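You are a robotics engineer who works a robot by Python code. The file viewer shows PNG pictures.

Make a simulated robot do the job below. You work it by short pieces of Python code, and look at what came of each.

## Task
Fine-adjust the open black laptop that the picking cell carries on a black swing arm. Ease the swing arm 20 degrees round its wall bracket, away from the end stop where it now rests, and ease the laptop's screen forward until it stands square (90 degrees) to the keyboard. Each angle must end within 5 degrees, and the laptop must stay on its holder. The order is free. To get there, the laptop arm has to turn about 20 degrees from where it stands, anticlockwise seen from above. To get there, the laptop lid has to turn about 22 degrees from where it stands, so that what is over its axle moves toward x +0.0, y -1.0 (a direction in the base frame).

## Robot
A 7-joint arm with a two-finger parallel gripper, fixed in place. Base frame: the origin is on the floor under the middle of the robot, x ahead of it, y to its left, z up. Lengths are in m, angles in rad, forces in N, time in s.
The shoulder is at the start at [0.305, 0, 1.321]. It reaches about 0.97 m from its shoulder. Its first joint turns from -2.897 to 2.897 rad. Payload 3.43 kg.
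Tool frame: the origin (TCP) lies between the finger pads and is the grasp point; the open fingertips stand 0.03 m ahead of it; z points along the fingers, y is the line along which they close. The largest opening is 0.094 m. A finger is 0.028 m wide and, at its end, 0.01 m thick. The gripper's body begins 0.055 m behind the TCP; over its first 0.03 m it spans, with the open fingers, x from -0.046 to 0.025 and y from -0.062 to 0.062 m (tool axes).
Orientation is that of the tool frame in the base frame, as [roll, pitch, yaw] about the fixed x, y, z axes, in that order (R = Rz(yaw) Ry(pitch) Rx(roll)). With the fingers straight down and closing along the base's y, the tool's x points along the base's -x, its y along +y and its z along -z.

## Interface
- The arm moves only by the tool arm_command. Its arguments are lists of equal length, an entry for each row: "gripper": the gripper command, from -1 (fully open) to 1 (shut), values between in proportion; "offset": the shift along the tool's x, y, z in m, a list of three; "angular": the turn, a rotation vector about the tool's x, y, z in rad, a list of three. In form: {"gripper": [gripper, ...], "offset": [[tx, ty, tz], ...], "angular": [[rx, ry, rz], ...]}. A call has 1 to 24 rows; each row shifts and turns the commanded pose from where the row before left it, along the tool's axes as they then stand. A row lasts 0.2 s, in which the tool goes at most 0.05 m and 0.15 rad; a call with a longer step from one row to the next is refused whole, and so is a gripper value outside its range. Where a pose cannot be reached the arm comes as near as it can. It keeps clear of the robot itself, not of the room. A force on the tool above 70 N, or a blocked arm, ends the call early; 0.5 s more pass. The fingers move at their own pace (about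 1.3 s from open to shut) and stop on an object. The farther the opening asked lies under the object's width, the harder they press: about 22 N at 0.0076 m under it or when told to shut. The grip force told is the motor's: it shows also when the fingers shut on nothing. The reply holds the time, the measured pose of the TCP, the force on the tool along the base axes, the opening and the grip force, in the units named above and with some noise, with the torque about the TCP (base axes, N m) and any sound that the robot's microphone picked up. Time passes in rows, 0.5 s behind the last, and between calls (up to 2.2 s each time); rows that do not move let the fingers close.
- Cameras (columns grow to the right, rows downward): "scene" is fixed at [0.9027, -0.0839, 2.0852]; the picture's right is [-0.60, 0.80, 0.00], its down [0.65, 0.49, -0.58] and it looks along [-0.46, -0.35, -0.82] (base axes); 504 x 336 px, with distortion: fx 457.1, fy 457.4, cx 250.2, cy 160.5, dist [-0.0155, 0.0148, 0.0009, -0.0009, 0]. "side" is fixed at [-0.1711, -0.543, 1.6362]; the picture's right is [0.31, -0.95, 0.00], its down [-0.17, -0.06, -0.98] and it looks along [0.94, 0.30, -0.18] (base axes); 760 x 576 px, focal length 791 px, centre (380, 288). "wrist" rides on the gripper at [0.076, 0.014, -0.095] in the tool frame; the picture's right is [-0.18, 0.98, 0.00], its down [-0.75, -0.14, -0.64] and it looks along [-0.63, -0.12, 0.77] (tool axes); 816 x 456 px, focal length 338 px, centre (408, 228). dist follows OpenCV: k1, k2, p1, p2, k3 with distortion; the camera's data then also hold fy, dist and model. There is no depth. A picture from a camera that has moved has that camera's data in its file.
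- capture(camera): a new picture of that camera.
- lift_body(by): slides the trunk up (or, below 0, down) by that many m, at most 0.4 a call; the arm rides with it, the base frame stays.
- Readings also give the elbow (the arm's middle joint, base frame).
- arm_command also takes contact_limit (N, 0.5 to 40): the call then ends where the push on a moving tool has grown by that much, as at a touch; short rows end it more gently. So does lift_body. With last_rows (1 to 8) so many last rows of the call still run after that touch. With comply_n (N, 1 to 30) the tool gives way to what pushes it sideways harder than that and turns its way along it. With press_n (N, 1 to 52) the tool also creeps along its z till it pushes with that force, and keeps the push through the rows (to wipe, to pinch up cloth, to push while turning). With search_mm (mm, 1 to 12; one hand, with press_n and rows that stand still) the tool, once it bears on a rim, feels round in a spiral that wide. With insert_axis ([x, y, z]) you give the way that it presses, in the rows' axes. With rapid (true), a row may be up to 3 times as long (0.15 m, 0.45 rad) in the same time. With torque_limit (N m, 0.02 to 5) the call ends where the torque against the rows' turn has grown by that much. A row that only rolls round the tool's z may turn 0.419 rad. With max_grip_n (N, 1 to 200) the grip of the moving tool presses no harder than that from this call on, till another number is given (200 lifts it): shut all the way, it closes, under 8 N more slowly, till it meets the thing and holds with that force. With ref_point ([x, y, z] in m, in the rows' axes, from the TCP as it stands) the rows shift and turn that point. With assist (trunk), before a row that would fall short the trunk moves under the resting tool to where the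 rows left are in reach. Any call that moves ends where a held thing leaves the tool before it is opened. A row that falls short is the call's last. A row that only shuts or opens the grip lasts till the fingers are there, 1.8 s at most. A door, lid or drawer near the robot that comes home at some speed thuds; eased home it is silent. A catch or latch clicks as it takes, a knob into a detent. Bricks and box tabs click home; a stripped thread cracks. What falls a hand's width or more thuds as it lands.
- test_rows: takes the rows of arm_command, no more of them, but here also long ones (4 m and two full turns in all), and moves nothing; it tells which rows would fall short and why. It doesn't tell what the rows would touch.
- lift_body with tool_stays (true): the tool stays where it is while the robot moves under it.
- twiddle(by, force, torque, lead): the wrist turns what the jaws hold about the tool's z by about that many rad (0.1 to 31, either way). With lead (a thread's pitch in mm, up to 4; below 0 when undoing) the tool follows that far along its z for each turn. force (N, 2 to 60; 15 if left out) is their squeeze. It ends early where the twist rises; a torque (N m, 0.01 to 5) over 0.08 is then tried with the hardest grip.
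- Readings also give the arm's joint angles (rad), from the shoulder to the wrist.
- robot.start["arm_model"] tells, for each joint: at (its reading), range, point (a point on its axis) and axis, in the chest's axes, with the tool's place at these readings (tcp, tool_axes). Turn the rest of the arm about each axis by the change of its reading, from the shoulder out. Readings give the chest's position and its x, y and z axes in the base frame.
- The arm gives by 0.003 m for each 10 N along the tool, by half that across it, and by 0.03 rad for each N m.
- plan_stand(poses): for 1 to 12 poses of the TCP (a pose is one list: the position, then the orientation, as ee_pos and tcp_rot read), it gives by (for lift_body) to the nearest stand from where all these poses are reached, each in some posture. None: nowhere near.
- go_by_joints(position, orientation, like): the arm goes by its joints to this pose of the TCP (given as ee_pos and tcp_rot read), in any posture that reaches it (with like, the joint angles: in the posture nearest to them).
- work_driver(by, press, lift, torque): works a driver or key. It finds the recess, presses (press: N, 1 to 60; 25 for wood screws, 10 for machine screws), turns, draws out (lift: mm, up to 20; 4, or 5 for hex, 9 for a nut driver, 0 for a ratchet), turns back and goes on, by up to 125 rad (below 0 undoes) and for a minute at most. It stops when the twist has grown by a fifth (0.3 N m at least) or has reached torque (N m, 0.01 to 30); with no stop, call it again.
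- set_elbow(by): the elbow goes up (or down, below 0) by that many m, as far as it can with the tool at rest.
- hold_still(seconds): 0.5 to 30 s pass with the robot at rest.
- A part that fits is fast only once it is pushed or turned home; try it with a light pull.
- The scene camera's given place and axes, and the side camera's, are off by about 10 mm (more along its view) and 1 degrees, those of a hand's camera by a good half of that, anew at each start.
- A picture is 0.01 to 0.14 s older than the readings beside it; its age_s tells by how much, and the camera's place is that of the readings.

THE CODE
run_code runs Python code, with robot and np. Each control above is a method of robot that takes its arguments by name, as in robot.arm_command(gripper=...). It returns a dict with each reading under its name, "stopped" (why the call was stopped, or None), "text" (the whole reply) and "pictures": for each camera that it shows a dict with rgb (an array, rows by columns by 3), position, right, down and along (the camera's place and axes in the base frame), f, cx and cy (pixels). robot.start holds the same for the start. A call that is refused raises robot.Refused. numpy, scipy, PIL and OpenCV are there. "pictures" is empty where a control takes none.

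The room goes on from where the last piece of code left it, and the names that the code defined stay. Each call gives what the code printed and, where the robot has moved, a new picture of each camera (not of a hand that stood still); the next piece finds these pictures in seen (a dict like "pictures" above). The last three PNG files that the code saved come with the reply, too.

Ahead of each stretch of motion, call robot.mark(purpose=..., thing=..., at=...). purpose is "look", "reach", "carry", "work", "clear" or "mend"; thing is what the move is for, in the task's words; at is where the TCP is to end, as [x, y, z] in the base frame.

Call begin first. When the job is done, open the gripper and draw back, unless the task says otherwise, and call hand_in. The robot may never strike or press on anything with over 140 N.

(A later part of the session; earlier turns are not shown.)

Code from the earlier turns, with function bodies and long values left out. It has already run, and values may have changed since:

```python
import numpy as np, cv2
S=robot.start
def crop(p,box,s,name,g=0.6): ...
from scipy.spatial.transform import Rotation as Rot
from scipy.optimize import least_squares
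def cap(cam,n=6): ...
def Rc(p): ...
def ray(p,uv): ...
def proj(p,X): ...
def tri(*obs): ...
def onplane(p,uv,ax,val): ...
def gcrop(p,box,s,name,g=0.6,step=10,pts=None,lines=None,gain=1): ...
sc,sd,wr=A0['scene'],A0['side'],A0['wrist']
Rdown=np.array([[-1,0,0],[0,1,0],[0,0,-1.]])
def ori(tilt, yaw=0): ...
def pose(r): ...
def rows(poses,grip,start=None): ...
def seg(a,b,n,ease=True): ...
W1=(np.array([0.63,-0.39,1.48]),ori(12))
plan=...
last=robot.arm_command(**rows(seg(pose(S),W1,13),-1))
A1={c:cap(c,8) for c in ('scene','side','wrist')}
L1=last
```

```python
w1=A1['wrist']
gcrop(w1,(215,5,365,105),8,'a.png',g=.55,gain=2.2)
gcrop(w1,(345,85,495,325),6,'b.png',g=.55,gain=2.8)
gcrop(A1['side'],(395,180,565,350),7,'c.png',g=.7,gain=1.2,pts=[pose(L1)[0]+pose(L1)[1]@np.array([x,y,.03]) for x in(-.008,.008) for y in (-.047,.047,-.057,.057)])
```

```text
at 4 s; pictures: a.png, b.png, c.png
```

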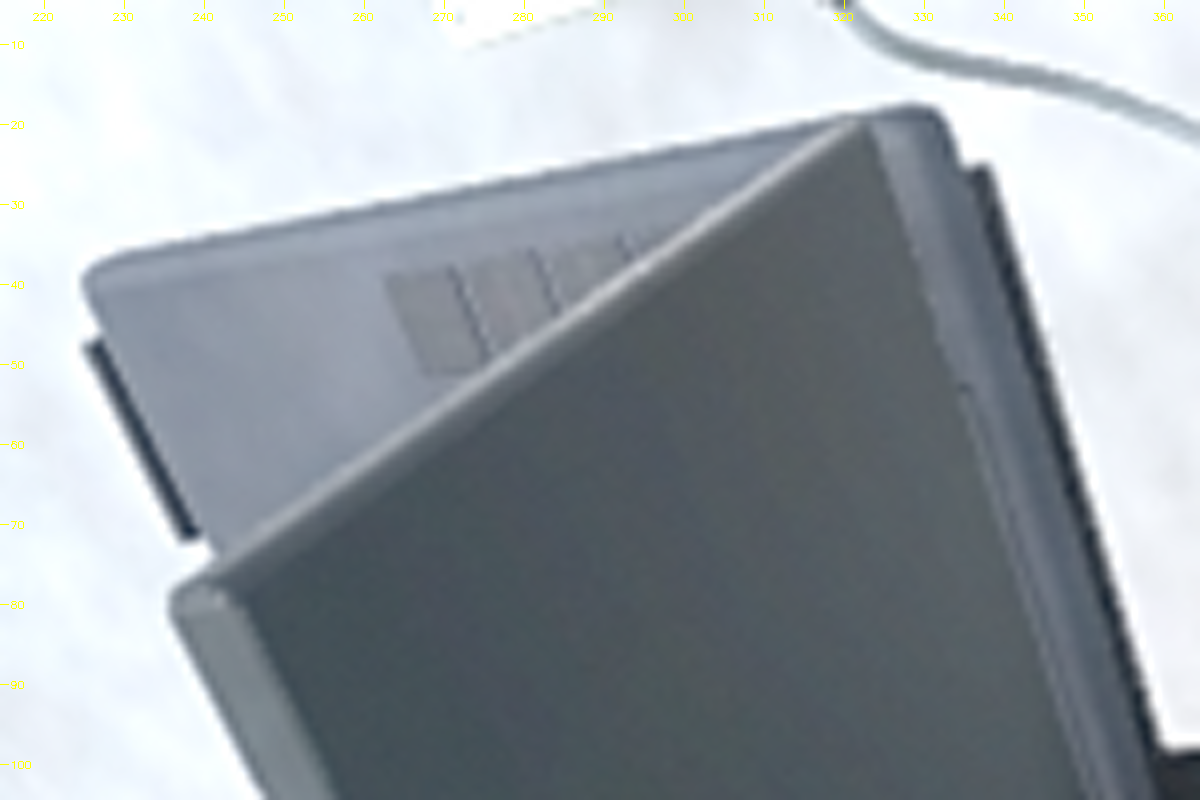

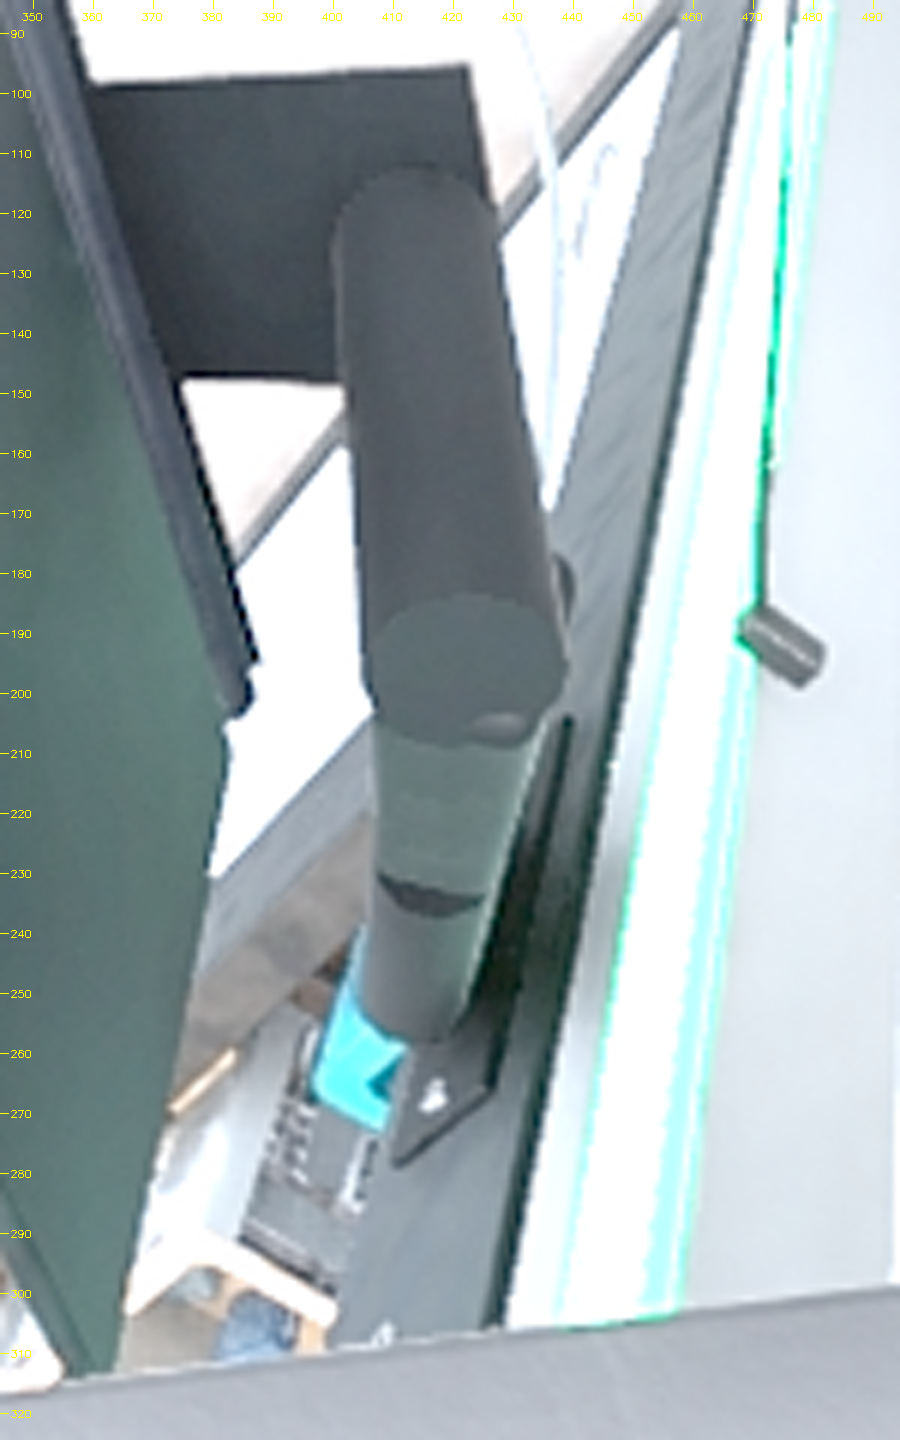

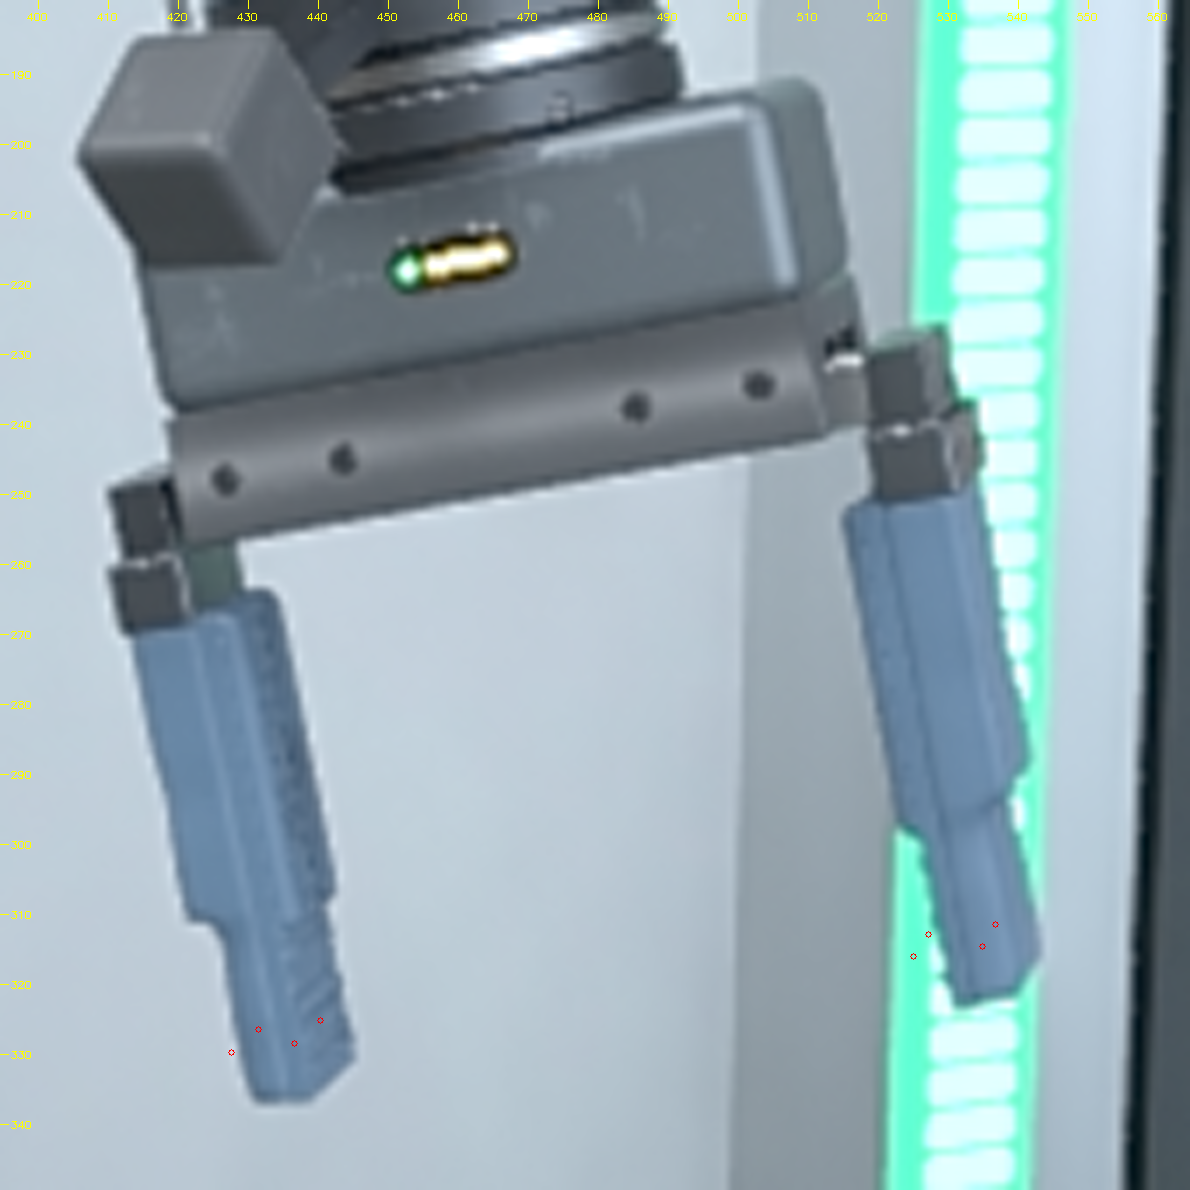

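```python
tips=lambda r:[pose(r)[0]+pose(r)[1]@np.array([x,y,.03]) for x in(-.008,.008) for y in (-.047,.047,-.057,.057)]
gcrop(sd,(20,160,200,300),6,'a.png',g=.7,gain=1.4)
gcrop(sc,(390,95,504,205),9,'b.png',g=.7,gain=1.4,pts=tips(S))
gcrop(A1['scene'],(160,110,270,220),9,'c.png',g=.7,gain=1.4,pts=tips(L1))
```

```text
at 4 s; pictures: a.png, b.png, c.png
```

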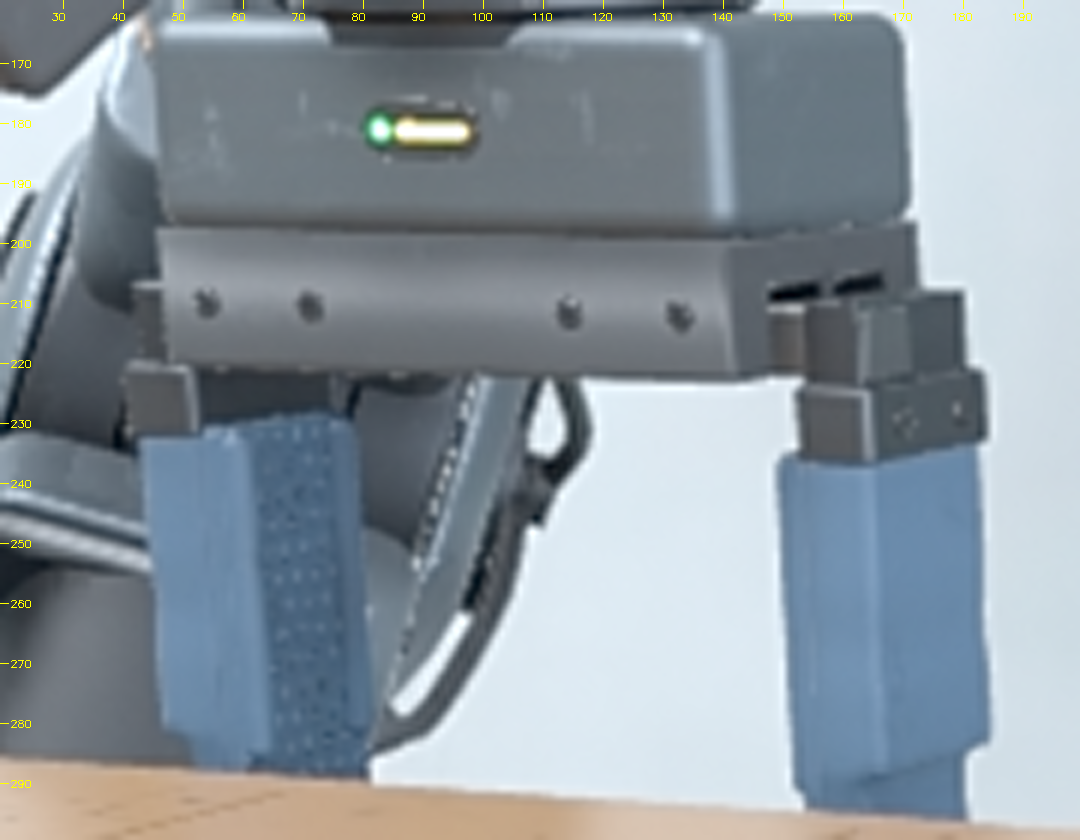

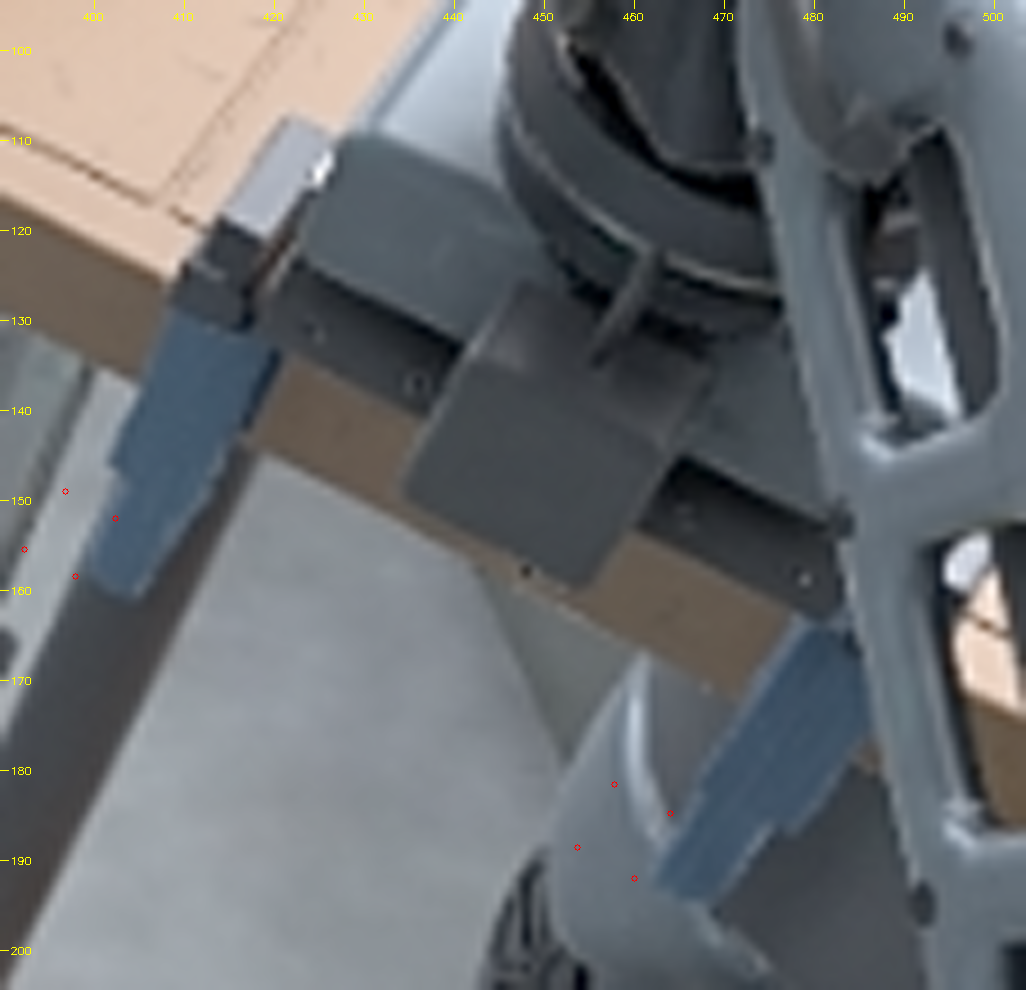

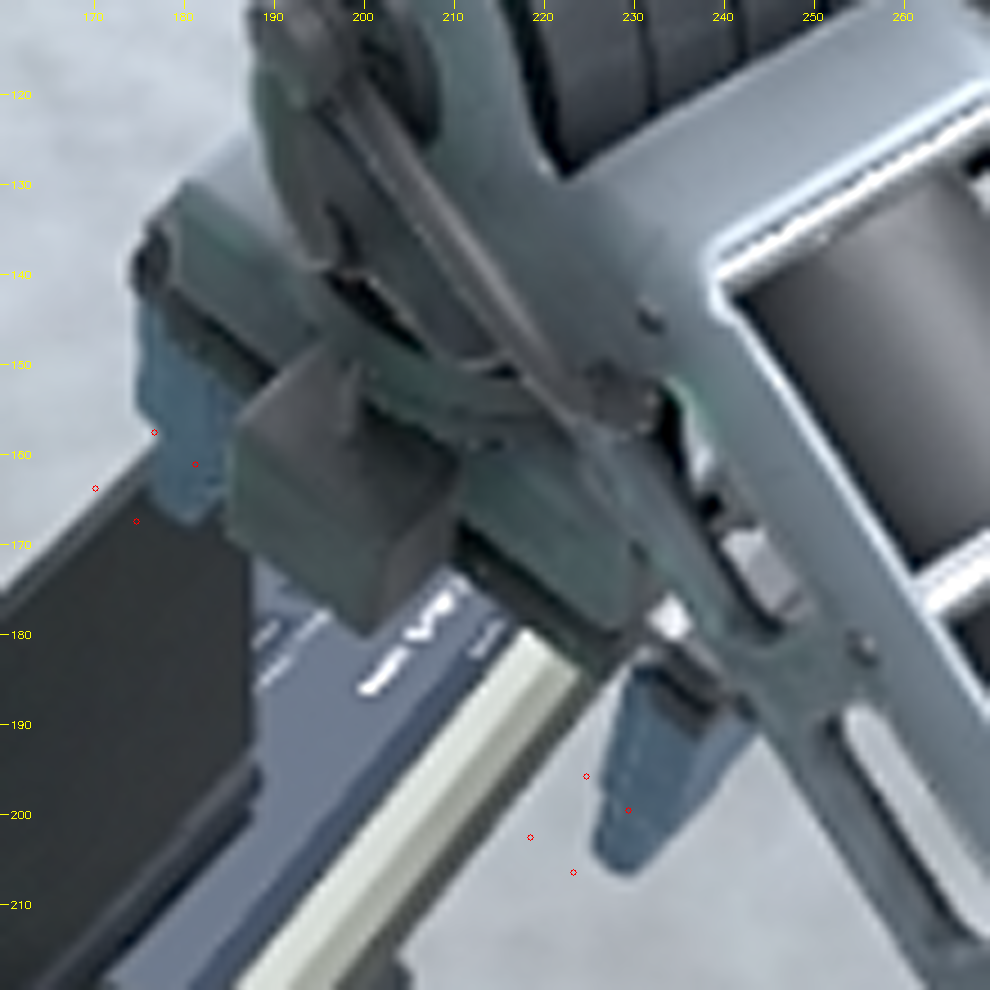

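```python
def adj(p,d):
    q=dict(p);R=Rc(p);q['position']=np.array(p['position'])+R.T@d[:3]
    R2=Rot.from_rotvec(d[3:]).as_matrix()@R;q['right'],q['down'],q['along']=R2;return q
V={'sc':(sc,0),'sd':(sd,1),'w0':(wr,2),'w1':(w1,2)}
OBS={'LTNb':dict(sc=(187.0,151.5),sd=(570.5,386),w0=(87.5,330.5),w1=(243.5,79)),
'LTNf':dict(sc=(185.5,150),sd=(576,385.5),w0=(84.5,332.5),w1=(235.5,79.5)),
'LTFb':dict(sc=(99,238),sd=(582.5,334)),
'LBNb':dict(w0=(155,235.5),w1=(323,20),sc=(188,191.5)),
'LBFb':dict(sc=(112,267.5),w1=(383,210)),
'BFN':dict(sc=(143.5,171),w0=(92.5,232.5),w1=(224.5,40)),
'plateN':dict(sc=(191,238),sd=(521.5,503),w1=(422.7,95.5)),
'post':dict(sc=(170.5,236),sd=(520.5,401.7),w1=(422,196)),
'small':dict(sc=(150,325),sd=(507,495),w0=(310,292),w1=(480,196)),
'brk':dict(sd=(563.5,418.5),w1=(427,265.5)),
'lipA':dict(sc=(139.5,172.3),w0=(94,236),w1=(225,48)),
'lipB':dict(sc=(131.5,180),w0=(106,247.5),w1=(237,72)),
'trayN':dict(sc=(187.5,200.5),w0=(169,230.3),w1=(338,25)),
'trayF':dict(sc=(120.5,270),w1=(388,195)),
'tab':dict(sc=(352,94),sd=(283,305))}
T0,T1=pose(S),pose(L1)
scr_w=[(195,369),(279,361),(507,337),(612,326)]
scr_s1=[(503,234.3),(485.3,237.6),(443.5,245),(426.6,248)]
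scr_s0=[(132.8,212.2),(114.3,211.7),(71.2,210.5),(53.8,210)]
names=list(OBS)
X0=np.array([tri(*[(V[k][0],uv) for k,uv in OBS[n].items()])[0] for n in names])
def res(x):
    D=x[:18].reshape(3,6);sx,sz,ya,yb,tz=x[18:23];X=x[23:].reshape(-1,3)
    C={k:adj(p,D[i]) for k,(p,i) in V.items()}
    r=[D[0]/([.007,.007,.012]+[.012]*3),D[1]/([.007,.007,.012]+[.012]*3),D[2]/([.004,.004,.007]+[.007]*3),[(tz-.03)/.002]]
    for n,P in zip(names,X):
        for k,uv in OBS[n].items(): r.append(proj(C[k],P)[0]-uv)
    sp=np.array([[sx,y,sz] for y in(-ya,-yb,yb,ya)])
    W=lambda T,q:T[0]+np.atleast_2d(q)@T[1].T
    r+= [(proj(C['w1'],W(T1,sp))-scr_w).ravel()/3,(proj(C['sd'],W(T1,sp))-scr_s1).ravel(),(proj(C['sd'],W(T0,sp))-scr_s0).ravel()]
    r+= [(proj(C['sd'],W(T1,[[0,.052,tz],[0,-.052,tz]]))-[(437,334),(537,319.5)]).ravel()/1.5]
    tp=[[-.008,.052,tz],[-.008,-.052,tz]]
    r+= [(proj(C['sc'],W(T1,tp))-[(228,205.5),(179,166.5)]).ravel()/1.5,(proj(C['sc'],W(T0,tp))-[(465.5,193.5),(402.5,159.5)]).ravel()/1.5]
    return np.concatenate(r)
f=least_squares(res,np.r_[np.zeros(18),.025,-.063,.038,.02,.03,X0.ravel()],loss='soft_l1',x_scale=.01)
D=f.x[:18].reshape(3,6);print(D.round(4),f.x[18:23].round(4),np.sqrt(np.mean(f.fun**2)),np.abs(f.fun).max())
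PT=dict(zip(names,f.x[23:].reshape(-1,3)))
for n in names:print(n,PT[n].round(4))
C={k:adj(p,D[i]) for k,(p,i) in V.items()}
```

```text
[[ 0.0005  0.0009 -0.0017 -0.0029  0.0166  0.0112]
 [-0.0008 -0.005   0.0013 -0.0017  0.0051 -0.0016]
 [ 0.0006 -0.005  -0.0056  0.0049  0.0012 -0.    ]] [ 0.0264 -0.0638  0.0396  0.0217  0.0301] 0.7041661288133225 6.960599168758904
LTNb [ 0.5837 -0.4868  1.4111]
LTNf [ 0.5834 -0.4911  1.4119]
LTFb [ 0.7997 -0.4816  1.4117]
LBNb [ 0.5837 -0.5101  1.2494]
LBFb [ 0.8009 -0.5086  1.2481]
BFN [ 0.5889 -0.654   1.2062]
plateN [ 0.6608 -0.4322  1.2472]
post [ 0.7085 -0.4218  1.3484]
small [ 0.8351 -0.3901  1.1735]
brk [ 0.8756 -0.4567  1.2749]
lipA [ 0.5968 -0.6595  1.2048]
lipB [ 0.6228 -0.6589  1.2051]
trayN [ 0.5926 -0.5068  1.2278]
trayF [ 0.7915 -0.504   1.2277]
tab [ 0.3727 -0.2842  1.519 ]
at 4 s; pictures: none, as the robot has not moved
```

```python
from scipy.ndimage import map_coordinates,gaussian_filter
def edge(p,a,b,w=2.5,n=30,g=.6):
    im=(np.clip(p['rgb'],0,255)/255.)**g;a=np.array(a,float);b=np.array(b,float)
    d=(b-a)/np.linalg.norm(b-a);nn=np.array([-d[1],d[0]]);ss=np.arange(-w-1,w+1.01,.1);out=[]
    ims=[gaussian_filter(im[...,c],.7) for c in range(3)]
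    for t in np.linspace(.05,.95,n):
        q=a+(b-a)*t+ss[:,None]*nn
        pr=np.array([map_coordinates(i,[q[:,1],q[:,0]],order=3,prefilter=False,mode='nearest') for i in ims])
        gr=np.linalg.norm(np.gradient(pr,axis=1),axis=0);k=10+np.argmax(gr[10:-10]);out.append(q[k])
    out=np.array(out);t=(out-a)@d;s=(out-a)@nn
    ff=least_squares(lambda x:x[0]+x[1]*t-s,[np.median(s),0],loss='cauchy',f_scale=.2)
    L=np.linalg.norm(b-a)
    return a+nn*ff.x[0],b+nn*(ff.x[0]+ff.x[1]*L),np.median(abs(ff.fun))
def slope(p,a,b,x,name,**k):
    a,b,e=edge(p,a,b,**k);A=onplane(p,a,0,x);B=onplane(p,b,0,x);d=B-A
    print(name,a.round(1),b.round(1),round(e,2),A,B,'deg from -y toward z',np.degrees(np.arctan2(d[2],-d[1])).round(2))
def head(p,a,b,z,name,**k):
    a,b,e=edge(p,a,b,**k);A=onplane(p,a,2,z);B=onplane(p,b,2,z);d=B-A
    print(name,a.round(1),b.round(1),round(e,2),A,B,'yaw',np.degrees(np.arctan2(d[1],d[0])).round(2))
slope(C['sd'],(584,520),(570.5,386),.584,'lid back edge',w=1.5)
slope(C['sd'],(592.5,538),(580,415),.59,'screen near edge')
slope(C['sd'],(521.5,503),(584,526),.661,'plate')
slope(C['sd'],(588,561.5),(626,574.5),.586,'base bottom')
slope(C['sd'],(660,490),(716,508.5),.80,'base far')
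slope(C['sd'],(523,490),(508.5,404),.705,'post L')
slope(C['sd'],(548.5,488),(541,442),.705,'post R')
slope(C['w0'],(160,228.3),(99,228.3),.586,'base bottom w0')
slope(C['w0'],(130,267),(85.5,331),.584,'lid w0')
head(C['sc'],(185,150.5),(158,177),1.412,'lid top sc')
head(C['sc'],(131,182),(86,226),1.206,'base front sc')
head(C['w1'],(236,82),(283.5,173),1.412,'lid top w1')
head(C['w1'],(338.5,26),(359,97),1.228,'tray rear w1')
head(C['w0'],(86,334),(148,375.5),1.412,'lid top w0')
print(onplane(C['w1'],(413.5,252),2,1.27),onplane(C['w1'],(410.5,279),2,1.275))
print(tri((C['w1'],(413.5,252)),(C['sd'],(579,432))))
```

```text
lid back edge [583.6 520. ] [570.8 386. ] 0.35 [ 0.584  -0.504   1.2747] [ 0.584  -0.4862  1.4106] deg from -y toward z 97.46
screen near edge [592.5 538. ] [580. 415.] 0.1 [ 0.59  -0.513  1.254] [ 0.59   -0.4956  1.3803] deg from -y toward z 97.84
plate [521.2 503.9] [583.7 526.9] 0.1 [ 0.661  -0.4322  1.246 ] [ 0.661  -0.5005  1.2292] deg from -y toward z -13.82
base bottom [588.1 561.3] [625.8 575.1] 0.05 [ 0.586  -0.51    1.2304] [ 0.586  -0.5464  1.2221] deg from -y toward z -12.85
base far [660.8 487.7] [716.7 506.3] 0.3 [ 0.8    -0.5824  1.226 ] [ 0.8    -0.6467  1.2112] deg from -y toward z -12.96
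post L [522.7 490. ] [508.1 404.1] 0.06 [ 0.705  -0.4277  1.2425] [ 0.705  -0.408   1.3453] deg from -y toward z 100.85
post R [547.8 488.1] [540.4 442.1] 0.05 [ 0.705  -0.4563  1.249 ] [ 0.705  -0.446   1.3037] deg from -y toward z 100.66
base bottom w0 [160.  228.1] [ 99.  228.5] 0.03 [ 0.586  -0.5163  1.2289] [ 0.586  -0.6432  1.2018] deg from -y toward z -12.05
lid w0 [130.4 267.3] [ 85.4 330.9] 0.03 [ 0.584  -0.5054  1.313 ] [ 0.584  -0.4921  1.4097] deg from -y toward z 97.83
lid top sc [185.  150.5] [158. 177.] 0.04 [ 0.5841 -0.4915  1.412 ] [ 0.6564 -0.4894  1.412 ] yaw 1.66
base front sc [131.1 182.2] [ 85.5 225.5] 0.06 [ 0.6287 -0.6527  1.206 ] [ 0.7662 -0.649   1.206 ] yaw 1.54
lid top w1 [235.9  82.1] [282.8 173.4] 0.03 [ 0.5847 -0.4916  1.412 ] [ 0.6416 -0.4906  1.412 ] yaw 1.01
tray rear w1 [338.5  26. ] [359.5  96.8] 0.03 [ 0.5932 -0.5066  1.228 ] [ 0.6611 -0.5054  1.228 ] yaw 1.01
lid top w0 [ 86. 334.] [147.7 376. ] 0.03 [ 0.5863 -0.4914  1.412 ] [ 0.6828 -0.4893  1.412 ] yaw 1.25
[ 0.855  -0.4724  1.27  ] [ 0.9044 -0.4849  1.275 ]
(array([ 0.8654, -0.4774,  1.2611]), [[-0.9, 0.6], [-1.0, 0.7]])
at 4 s; pictures: none, as the robot has not moved
```

```python
R20=ori(20)
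tipoff=R20@np.array([0,-.010,.03])
H=np.array([0.692,-0.511,1.245])
def lidpose(lean,r=.15):
    a=np.radians(lean)
    c=H+r*np.array([0,np.sin(a),np.cos(a)])+.003*np.array([0,np.cos(a),-np.sin(a)])
    return (c-tipoff,R20)
W2=lidpose(12.5);print(W2[0])
robot.mark(purpose="reach",thing="laptop lid",at=W2[0].tolist())
last=robot.arm_command(**rows(seg(pose(last),W2,11),1));print(last['text'])
A2={c:cap(c,6) for c in ('scene','side','wrist')};L2=last
gcrop(adj(A2['side'],D[1]),(470,260,760,576),3,'a.png',g=.55,gain=1.5,step=20,pts=[pose(last)[0]+tipoff])
```

```text
[ 0.692      -0.45594764  1.41556566]
t: 6.5
ee_pos: [0.6918, -0.4568, 1.4124]
tcp_rot: [-2.794, 0.0, -3.139]
force: [0.5, 1.1, -0.8]
ft_torque: [0.0, 0.01, -0.04]
finger_gap: 0.0001
gripper_force: 13.5
joint angles: [0.087, 1.829, 1.117, 1.471, 1.37, 1.688, 1.473]
elbow: [0.6882, -0.0672, 1.4433]
joints allow a turn about the tool's z of: [1.396, -3.491]
trunk travel left (down, up): [-0.436, 0.054]
chest position: [0.3071, 0.0001, 1.3205]
chest axes: [[1.0, 0.0, -0.0016], [0.0, 1.0, 0.0003], [0.0016, -0.0003, 1.0]]
at 6 s; pictures: scene, wrist, side, a.png
```

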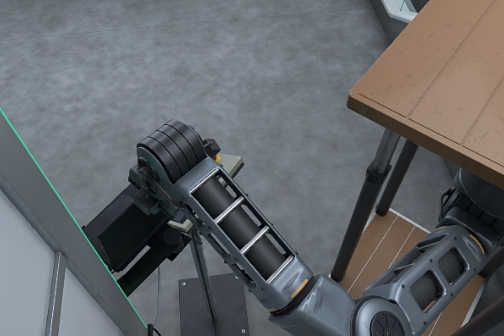

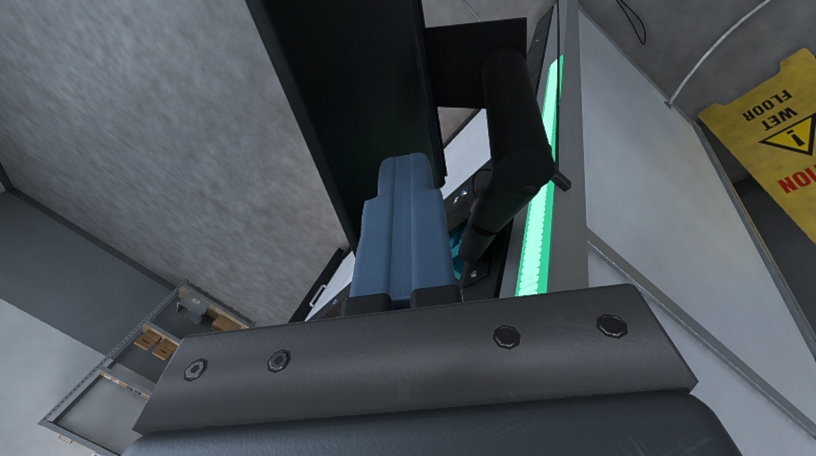

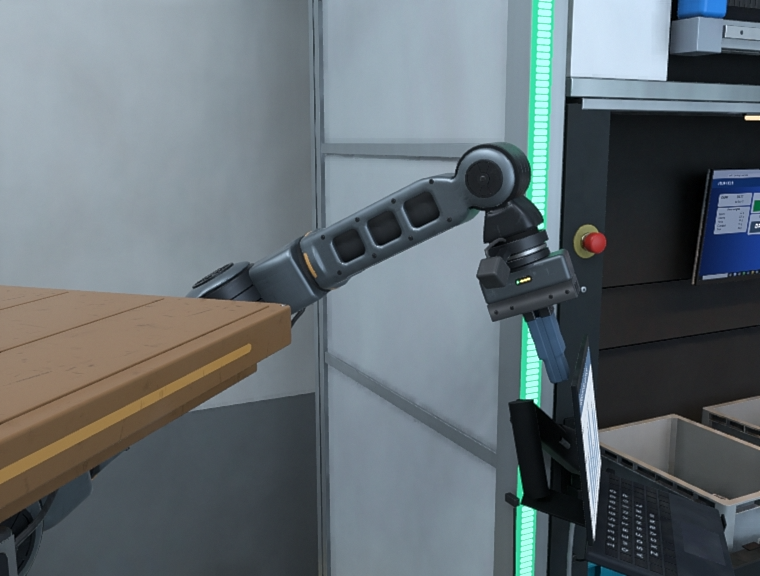

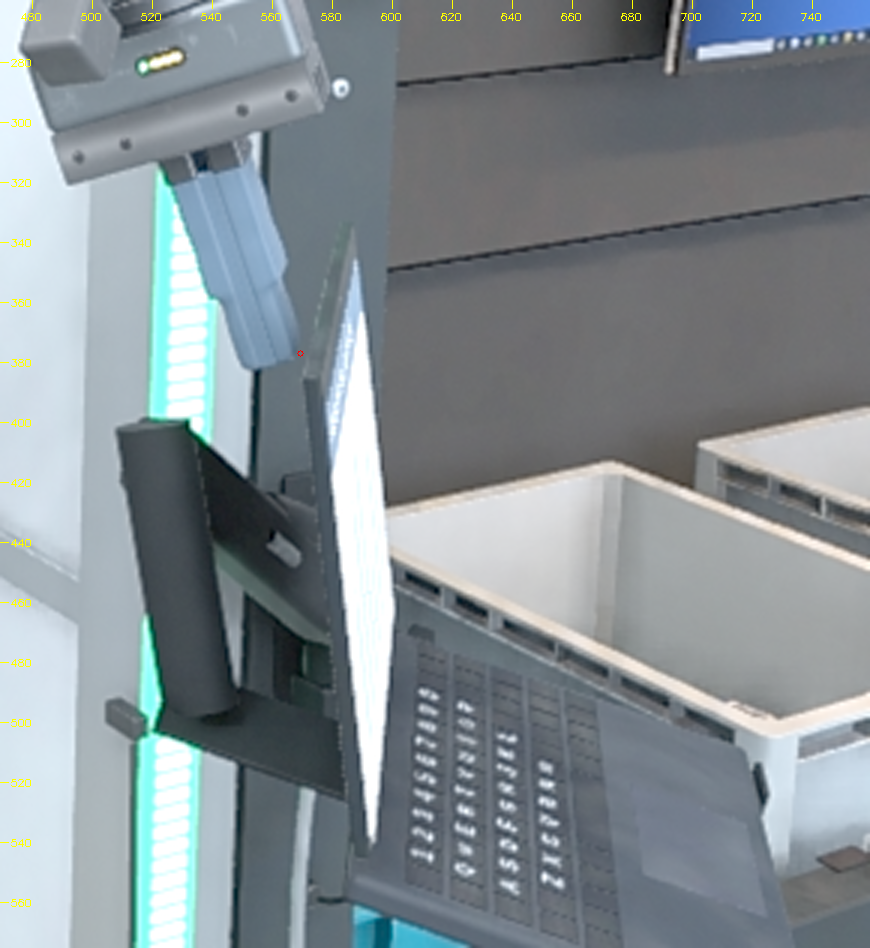

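```python
robot.mark(purpose="work",thing="laptop lid",at=lidpose(-13.7)[0].tolist())
ps=[lidpose(a) for a in np.linspace(12.5,2,9)[1:]]
last=robot.arm_command(**rows(ps,1,start=W2),contact_limit=10);print(last['text'])
A3={c:cap(c,6) for c in ('scene','side','wrist')};L3=last
gcrop(adj(A3['side'],D[1]),(470,260,760,576),3,'a.png',g=.55,gain=1.5,step=20,pts=[pose(last)[0]+tipoff,PT['post'],PT['plateN']])
```

```text
t: 8.6
ee_pos: [0.6911, -0.4826, 1.4197]
tcp_rot: [-2.796, 0.002, -3.137]
force: [1.3, 1.0, -0.2]
ft_torque: [0.04, -0.04, 0.06]
finger_gap: 0.0001
gripper_force: 13.5
joint angles: [0.157, 1.852, 1.141, 1.386, 1.381, 1.686, 1.489]
elbow: [0.6764, -0.0974, 1.4473]
joints allow a turn about the tool's z of: [1.396, -3.665]
trunk travel left (down, up): [-0.436, 0.054]
chest position: [0.3072, 0.0001, 1.3205]
chest axes: [[1.0, 0.0, -0.0017], [0.0, 1.0, 0.0003], [0.0017, -0.0003, 1.0]]
at 9 s; pictures: scene, wrist, side, a.png
```

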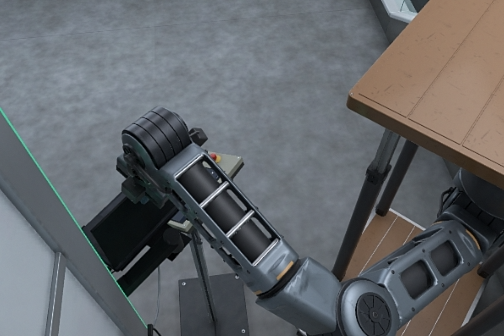

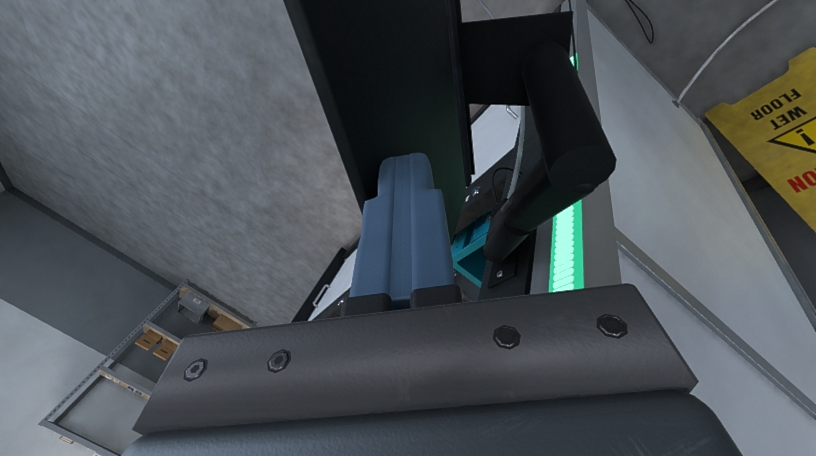

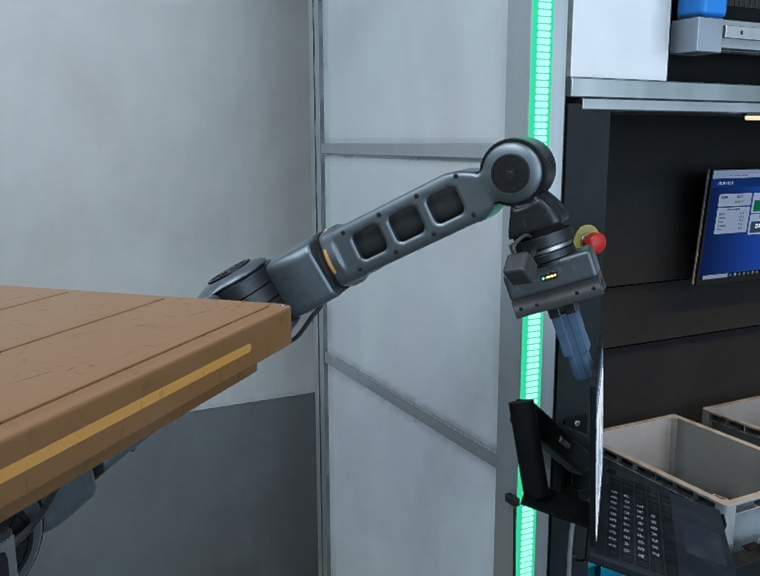

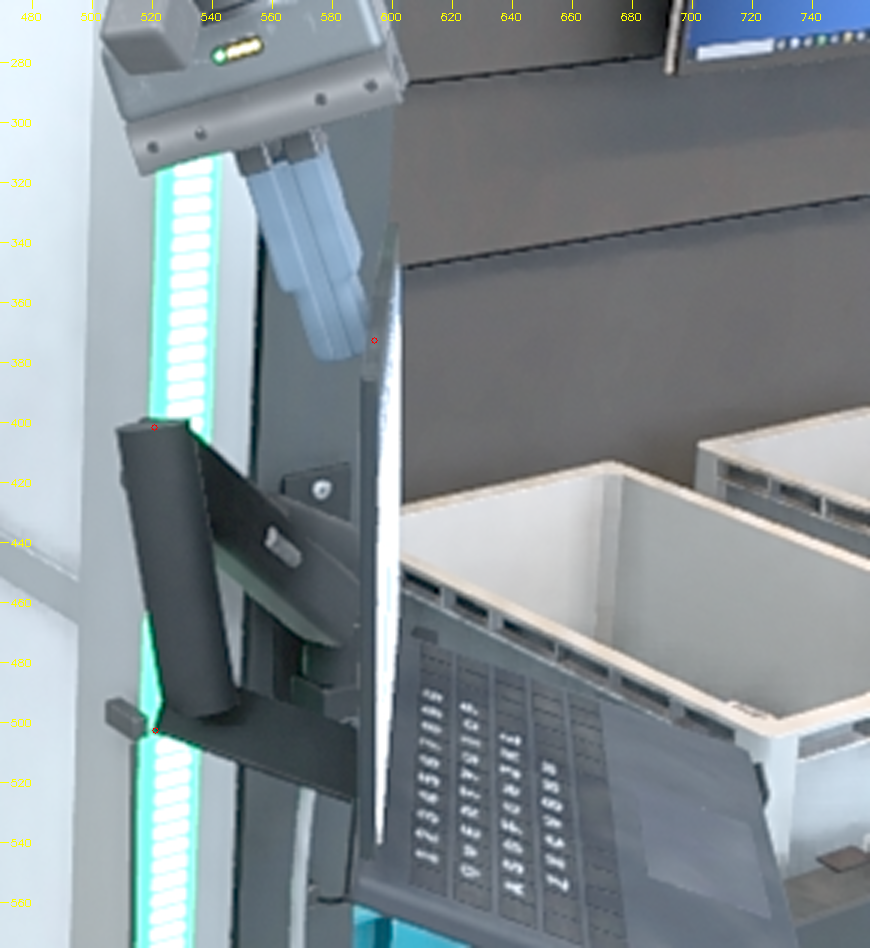

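```python
s3=adj(A3['side'],D[1])
slope(s3,(588.5,490),(589,390),.584,'lid back edge',w=1.5)
slope(s3,(594.5,535),(595.5,415),.59,'screen near edge',w=1.5)
slope(s3,(521.5,503),(584,526),.661,'plate')
slope(s3,(589,561.5),(626,574.5),.586,'base bottom')
slope(s3,(660,488),(716,506.5),.80,'base far')
def shift(a,b,box):
    x0,y0,x1,y1=box;g=lambda p:p['rgb'][y0:y1,x0:x1].mean(2).astype(np.float32)
    M=np.eye(2,3,dtype=np.float32);_,M=cv2.findTransformECC(g(a),g(b),M,cv2.MOTION_TRANSLATION,(3,100,1e-6),None,3);return M[:,2]
print(shift(sd,s3,(606,485,665,560)),shift(sd,s3,(505,395,545,460)))
c3=adj(A3['scene'],D[0])
head(c3,(118,194.5),(86,226),1.206,'base front sc')
gcrop(c3,(70,140,210,310),6,'a.png',g=.55,gain=1.5)
gcrop(s3,(540,400,750,576),5,'b.png',g=.55,gain=2)
gcrop(A3['wrist'],(440,0,640,300),4,'c.png',g=.55,gain=2.5)
```

```text
lid back edge [589.3 490. ] [589.6 390. ] 0.08 [ 0.584  -0.508   1.3068] [ 0.584  -0.5039  1.4083] deg from -y toward z 92.31
screen near edge [594.7 535. ] [595.7 415. ] 0.07 [ 0.59   -0.5149  1.2575] [ 0.59   -0.5103  1.3819] deg from -y toward z 92.12
plate [521.2 503.9] [583.6 527. ] 0.09 [ 0.661  -0.4322  1.246 ] [ 0.661  -0.5005  1.2292] deg from -y toward z -13.82
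base bottom [589.  561.6] [625.8 575.1] 0.06 [ 0.586  -0.5109  1.2303] [ 0.586  -0.5464  1.2221] deg from -y toward z -13.01
base far [660.4 486.9] [716.3 505.6] 0.72 [ 0.8    -0.5819  1.2269] [ 0.8    -0.6462  1.212 ] deg from -y toward z -13.05
[1.4538484  0.49936342] [0.01732493 0.0348844 ]
base front sc [117.7 194.2] [ 85.2 225.2] 0.05 [ 0.6697 -0.653   1.206 ] [ 0.7662 -0.65    1.206 ] yaw 1.78
at 9 s; pictures: a.png, b.png, c.png
```

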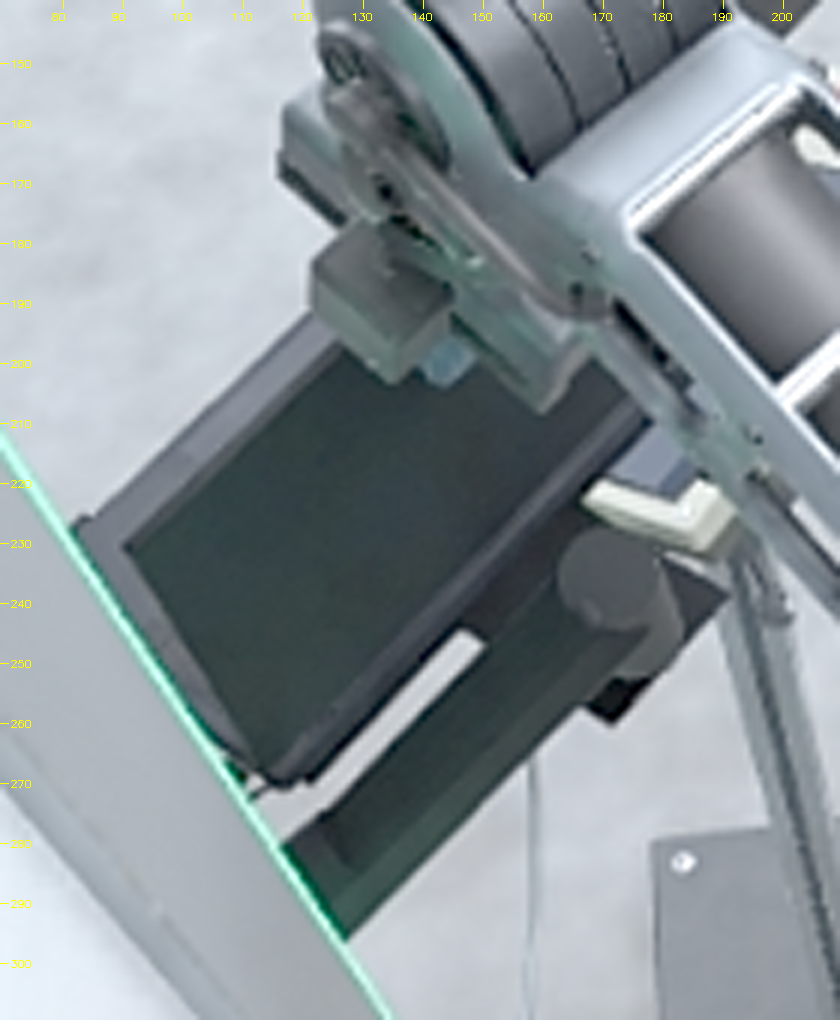

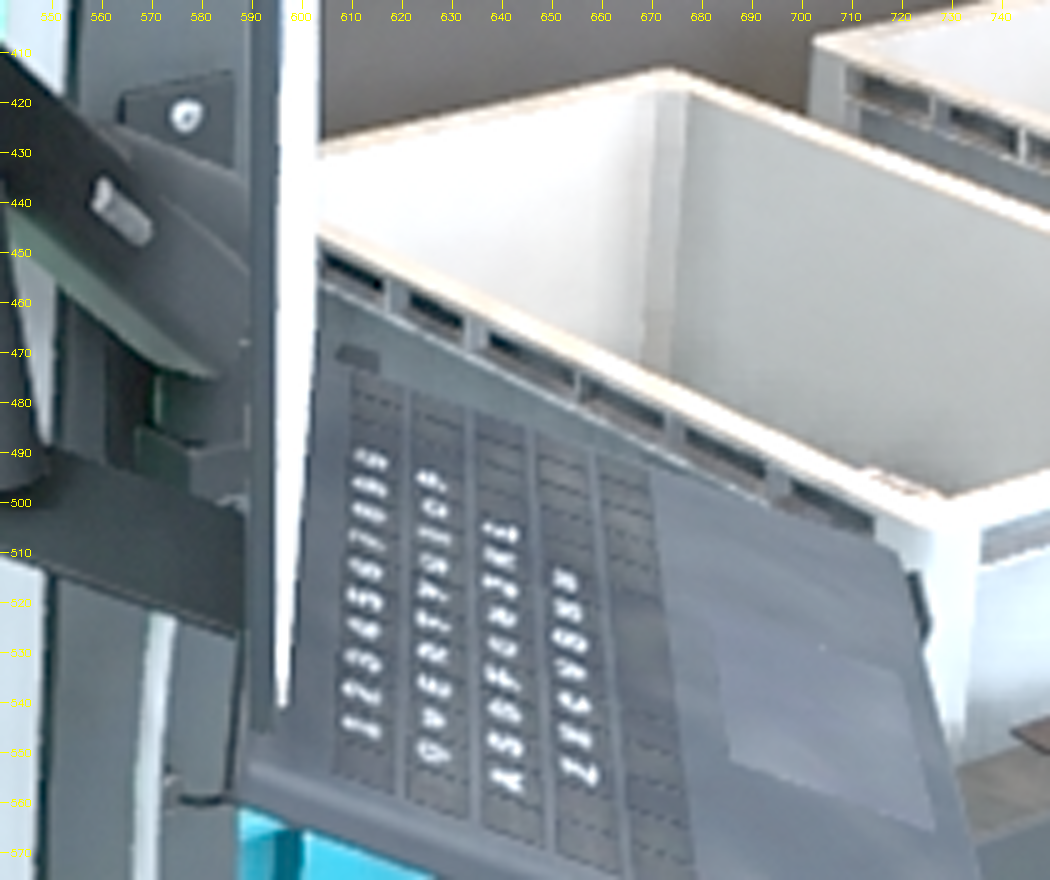

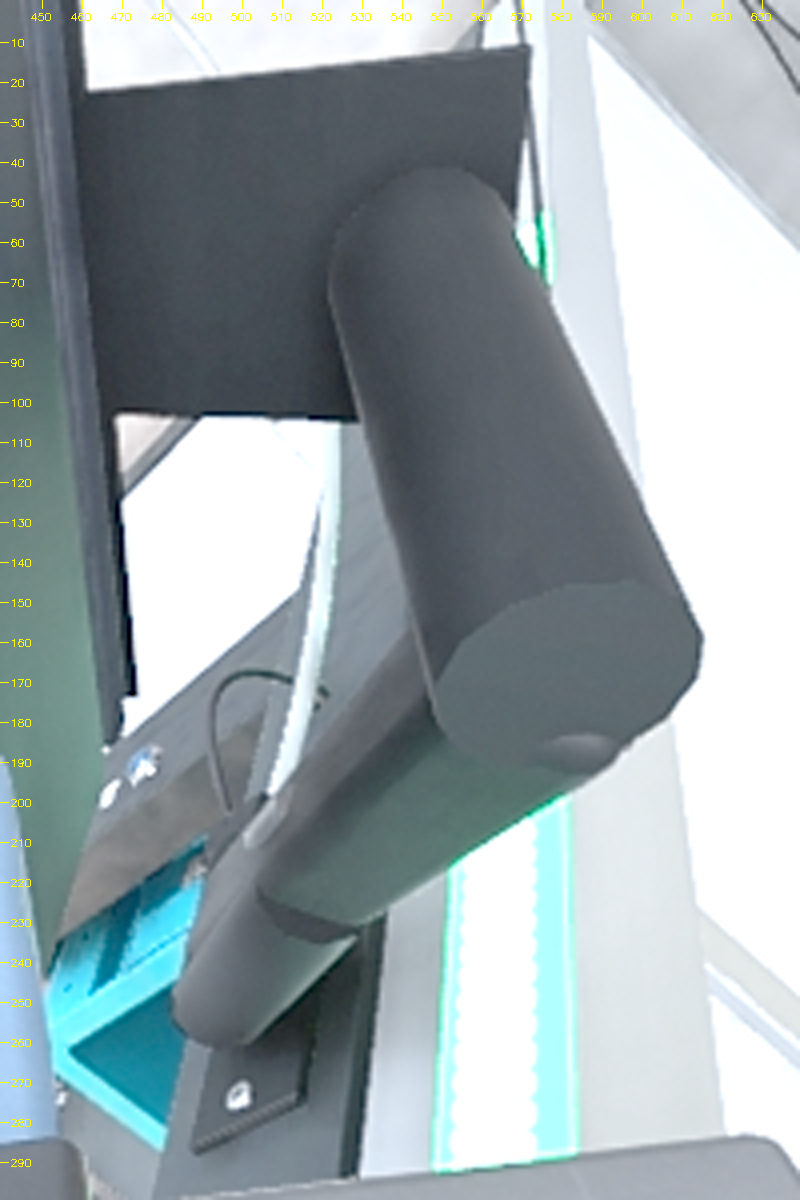

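```python
robot.mark(purpose="work",thing="laptop lid",at=lidpose(-13.5)[0].tolist())
ps=[lidpose(a) for a in np.r_[np.linspace(2,-12.3,12)[1:],-13.1,-13.5]]
last=robot.arm_command(**rows(ps,1,start=lidpose(2)),contact_limit=8);print(last['text'])
A4={c:cap(c,8) for c in ('scene','side','wrist')};L4=last
s4=adj(A4['side'],D[1]);c4=adj(A4['scene'],D[0]);w4=adj(A4['wrist'],D[2])
gcrop(s4,(495,325,755,576),4,'a.png',g=.55,gain=1.8)
gcrop(s4,(540,400,630,520),9,'b.png',g=.55,gain=3)
```

```text
t: 11.5
ee_pos: [0.6932, -0.5256, 1.4158]
tcp_rot: [-2.794, 0.0, -3.137]
force: [0.6, 1.9, 1.5]
ft_torque: [0.02, -0.01, 0.02]
finger_gap: 0.0001
gripper_force: 13.8
joint angles: [0.26, 1.861, 1.187, 1.255, 1.41, 1.669, 1.529]
elbow: [0.6662, -0.1339, 1.4505]
joints allow a turn about the tool's z of: [1.396, -4.538]
trunk travel left (down, up): [-0.436, 0.054]
chest position: [0.3071, -0.0001, 1.3206]
chest axes: [[1.0, 0.0, -0.0016], [0.0, 1.0, 0.0004], [0.0016, -0.0004, 1.0]]
at 11 s; pictures: scene, wrist, side, a.png, b.png
```

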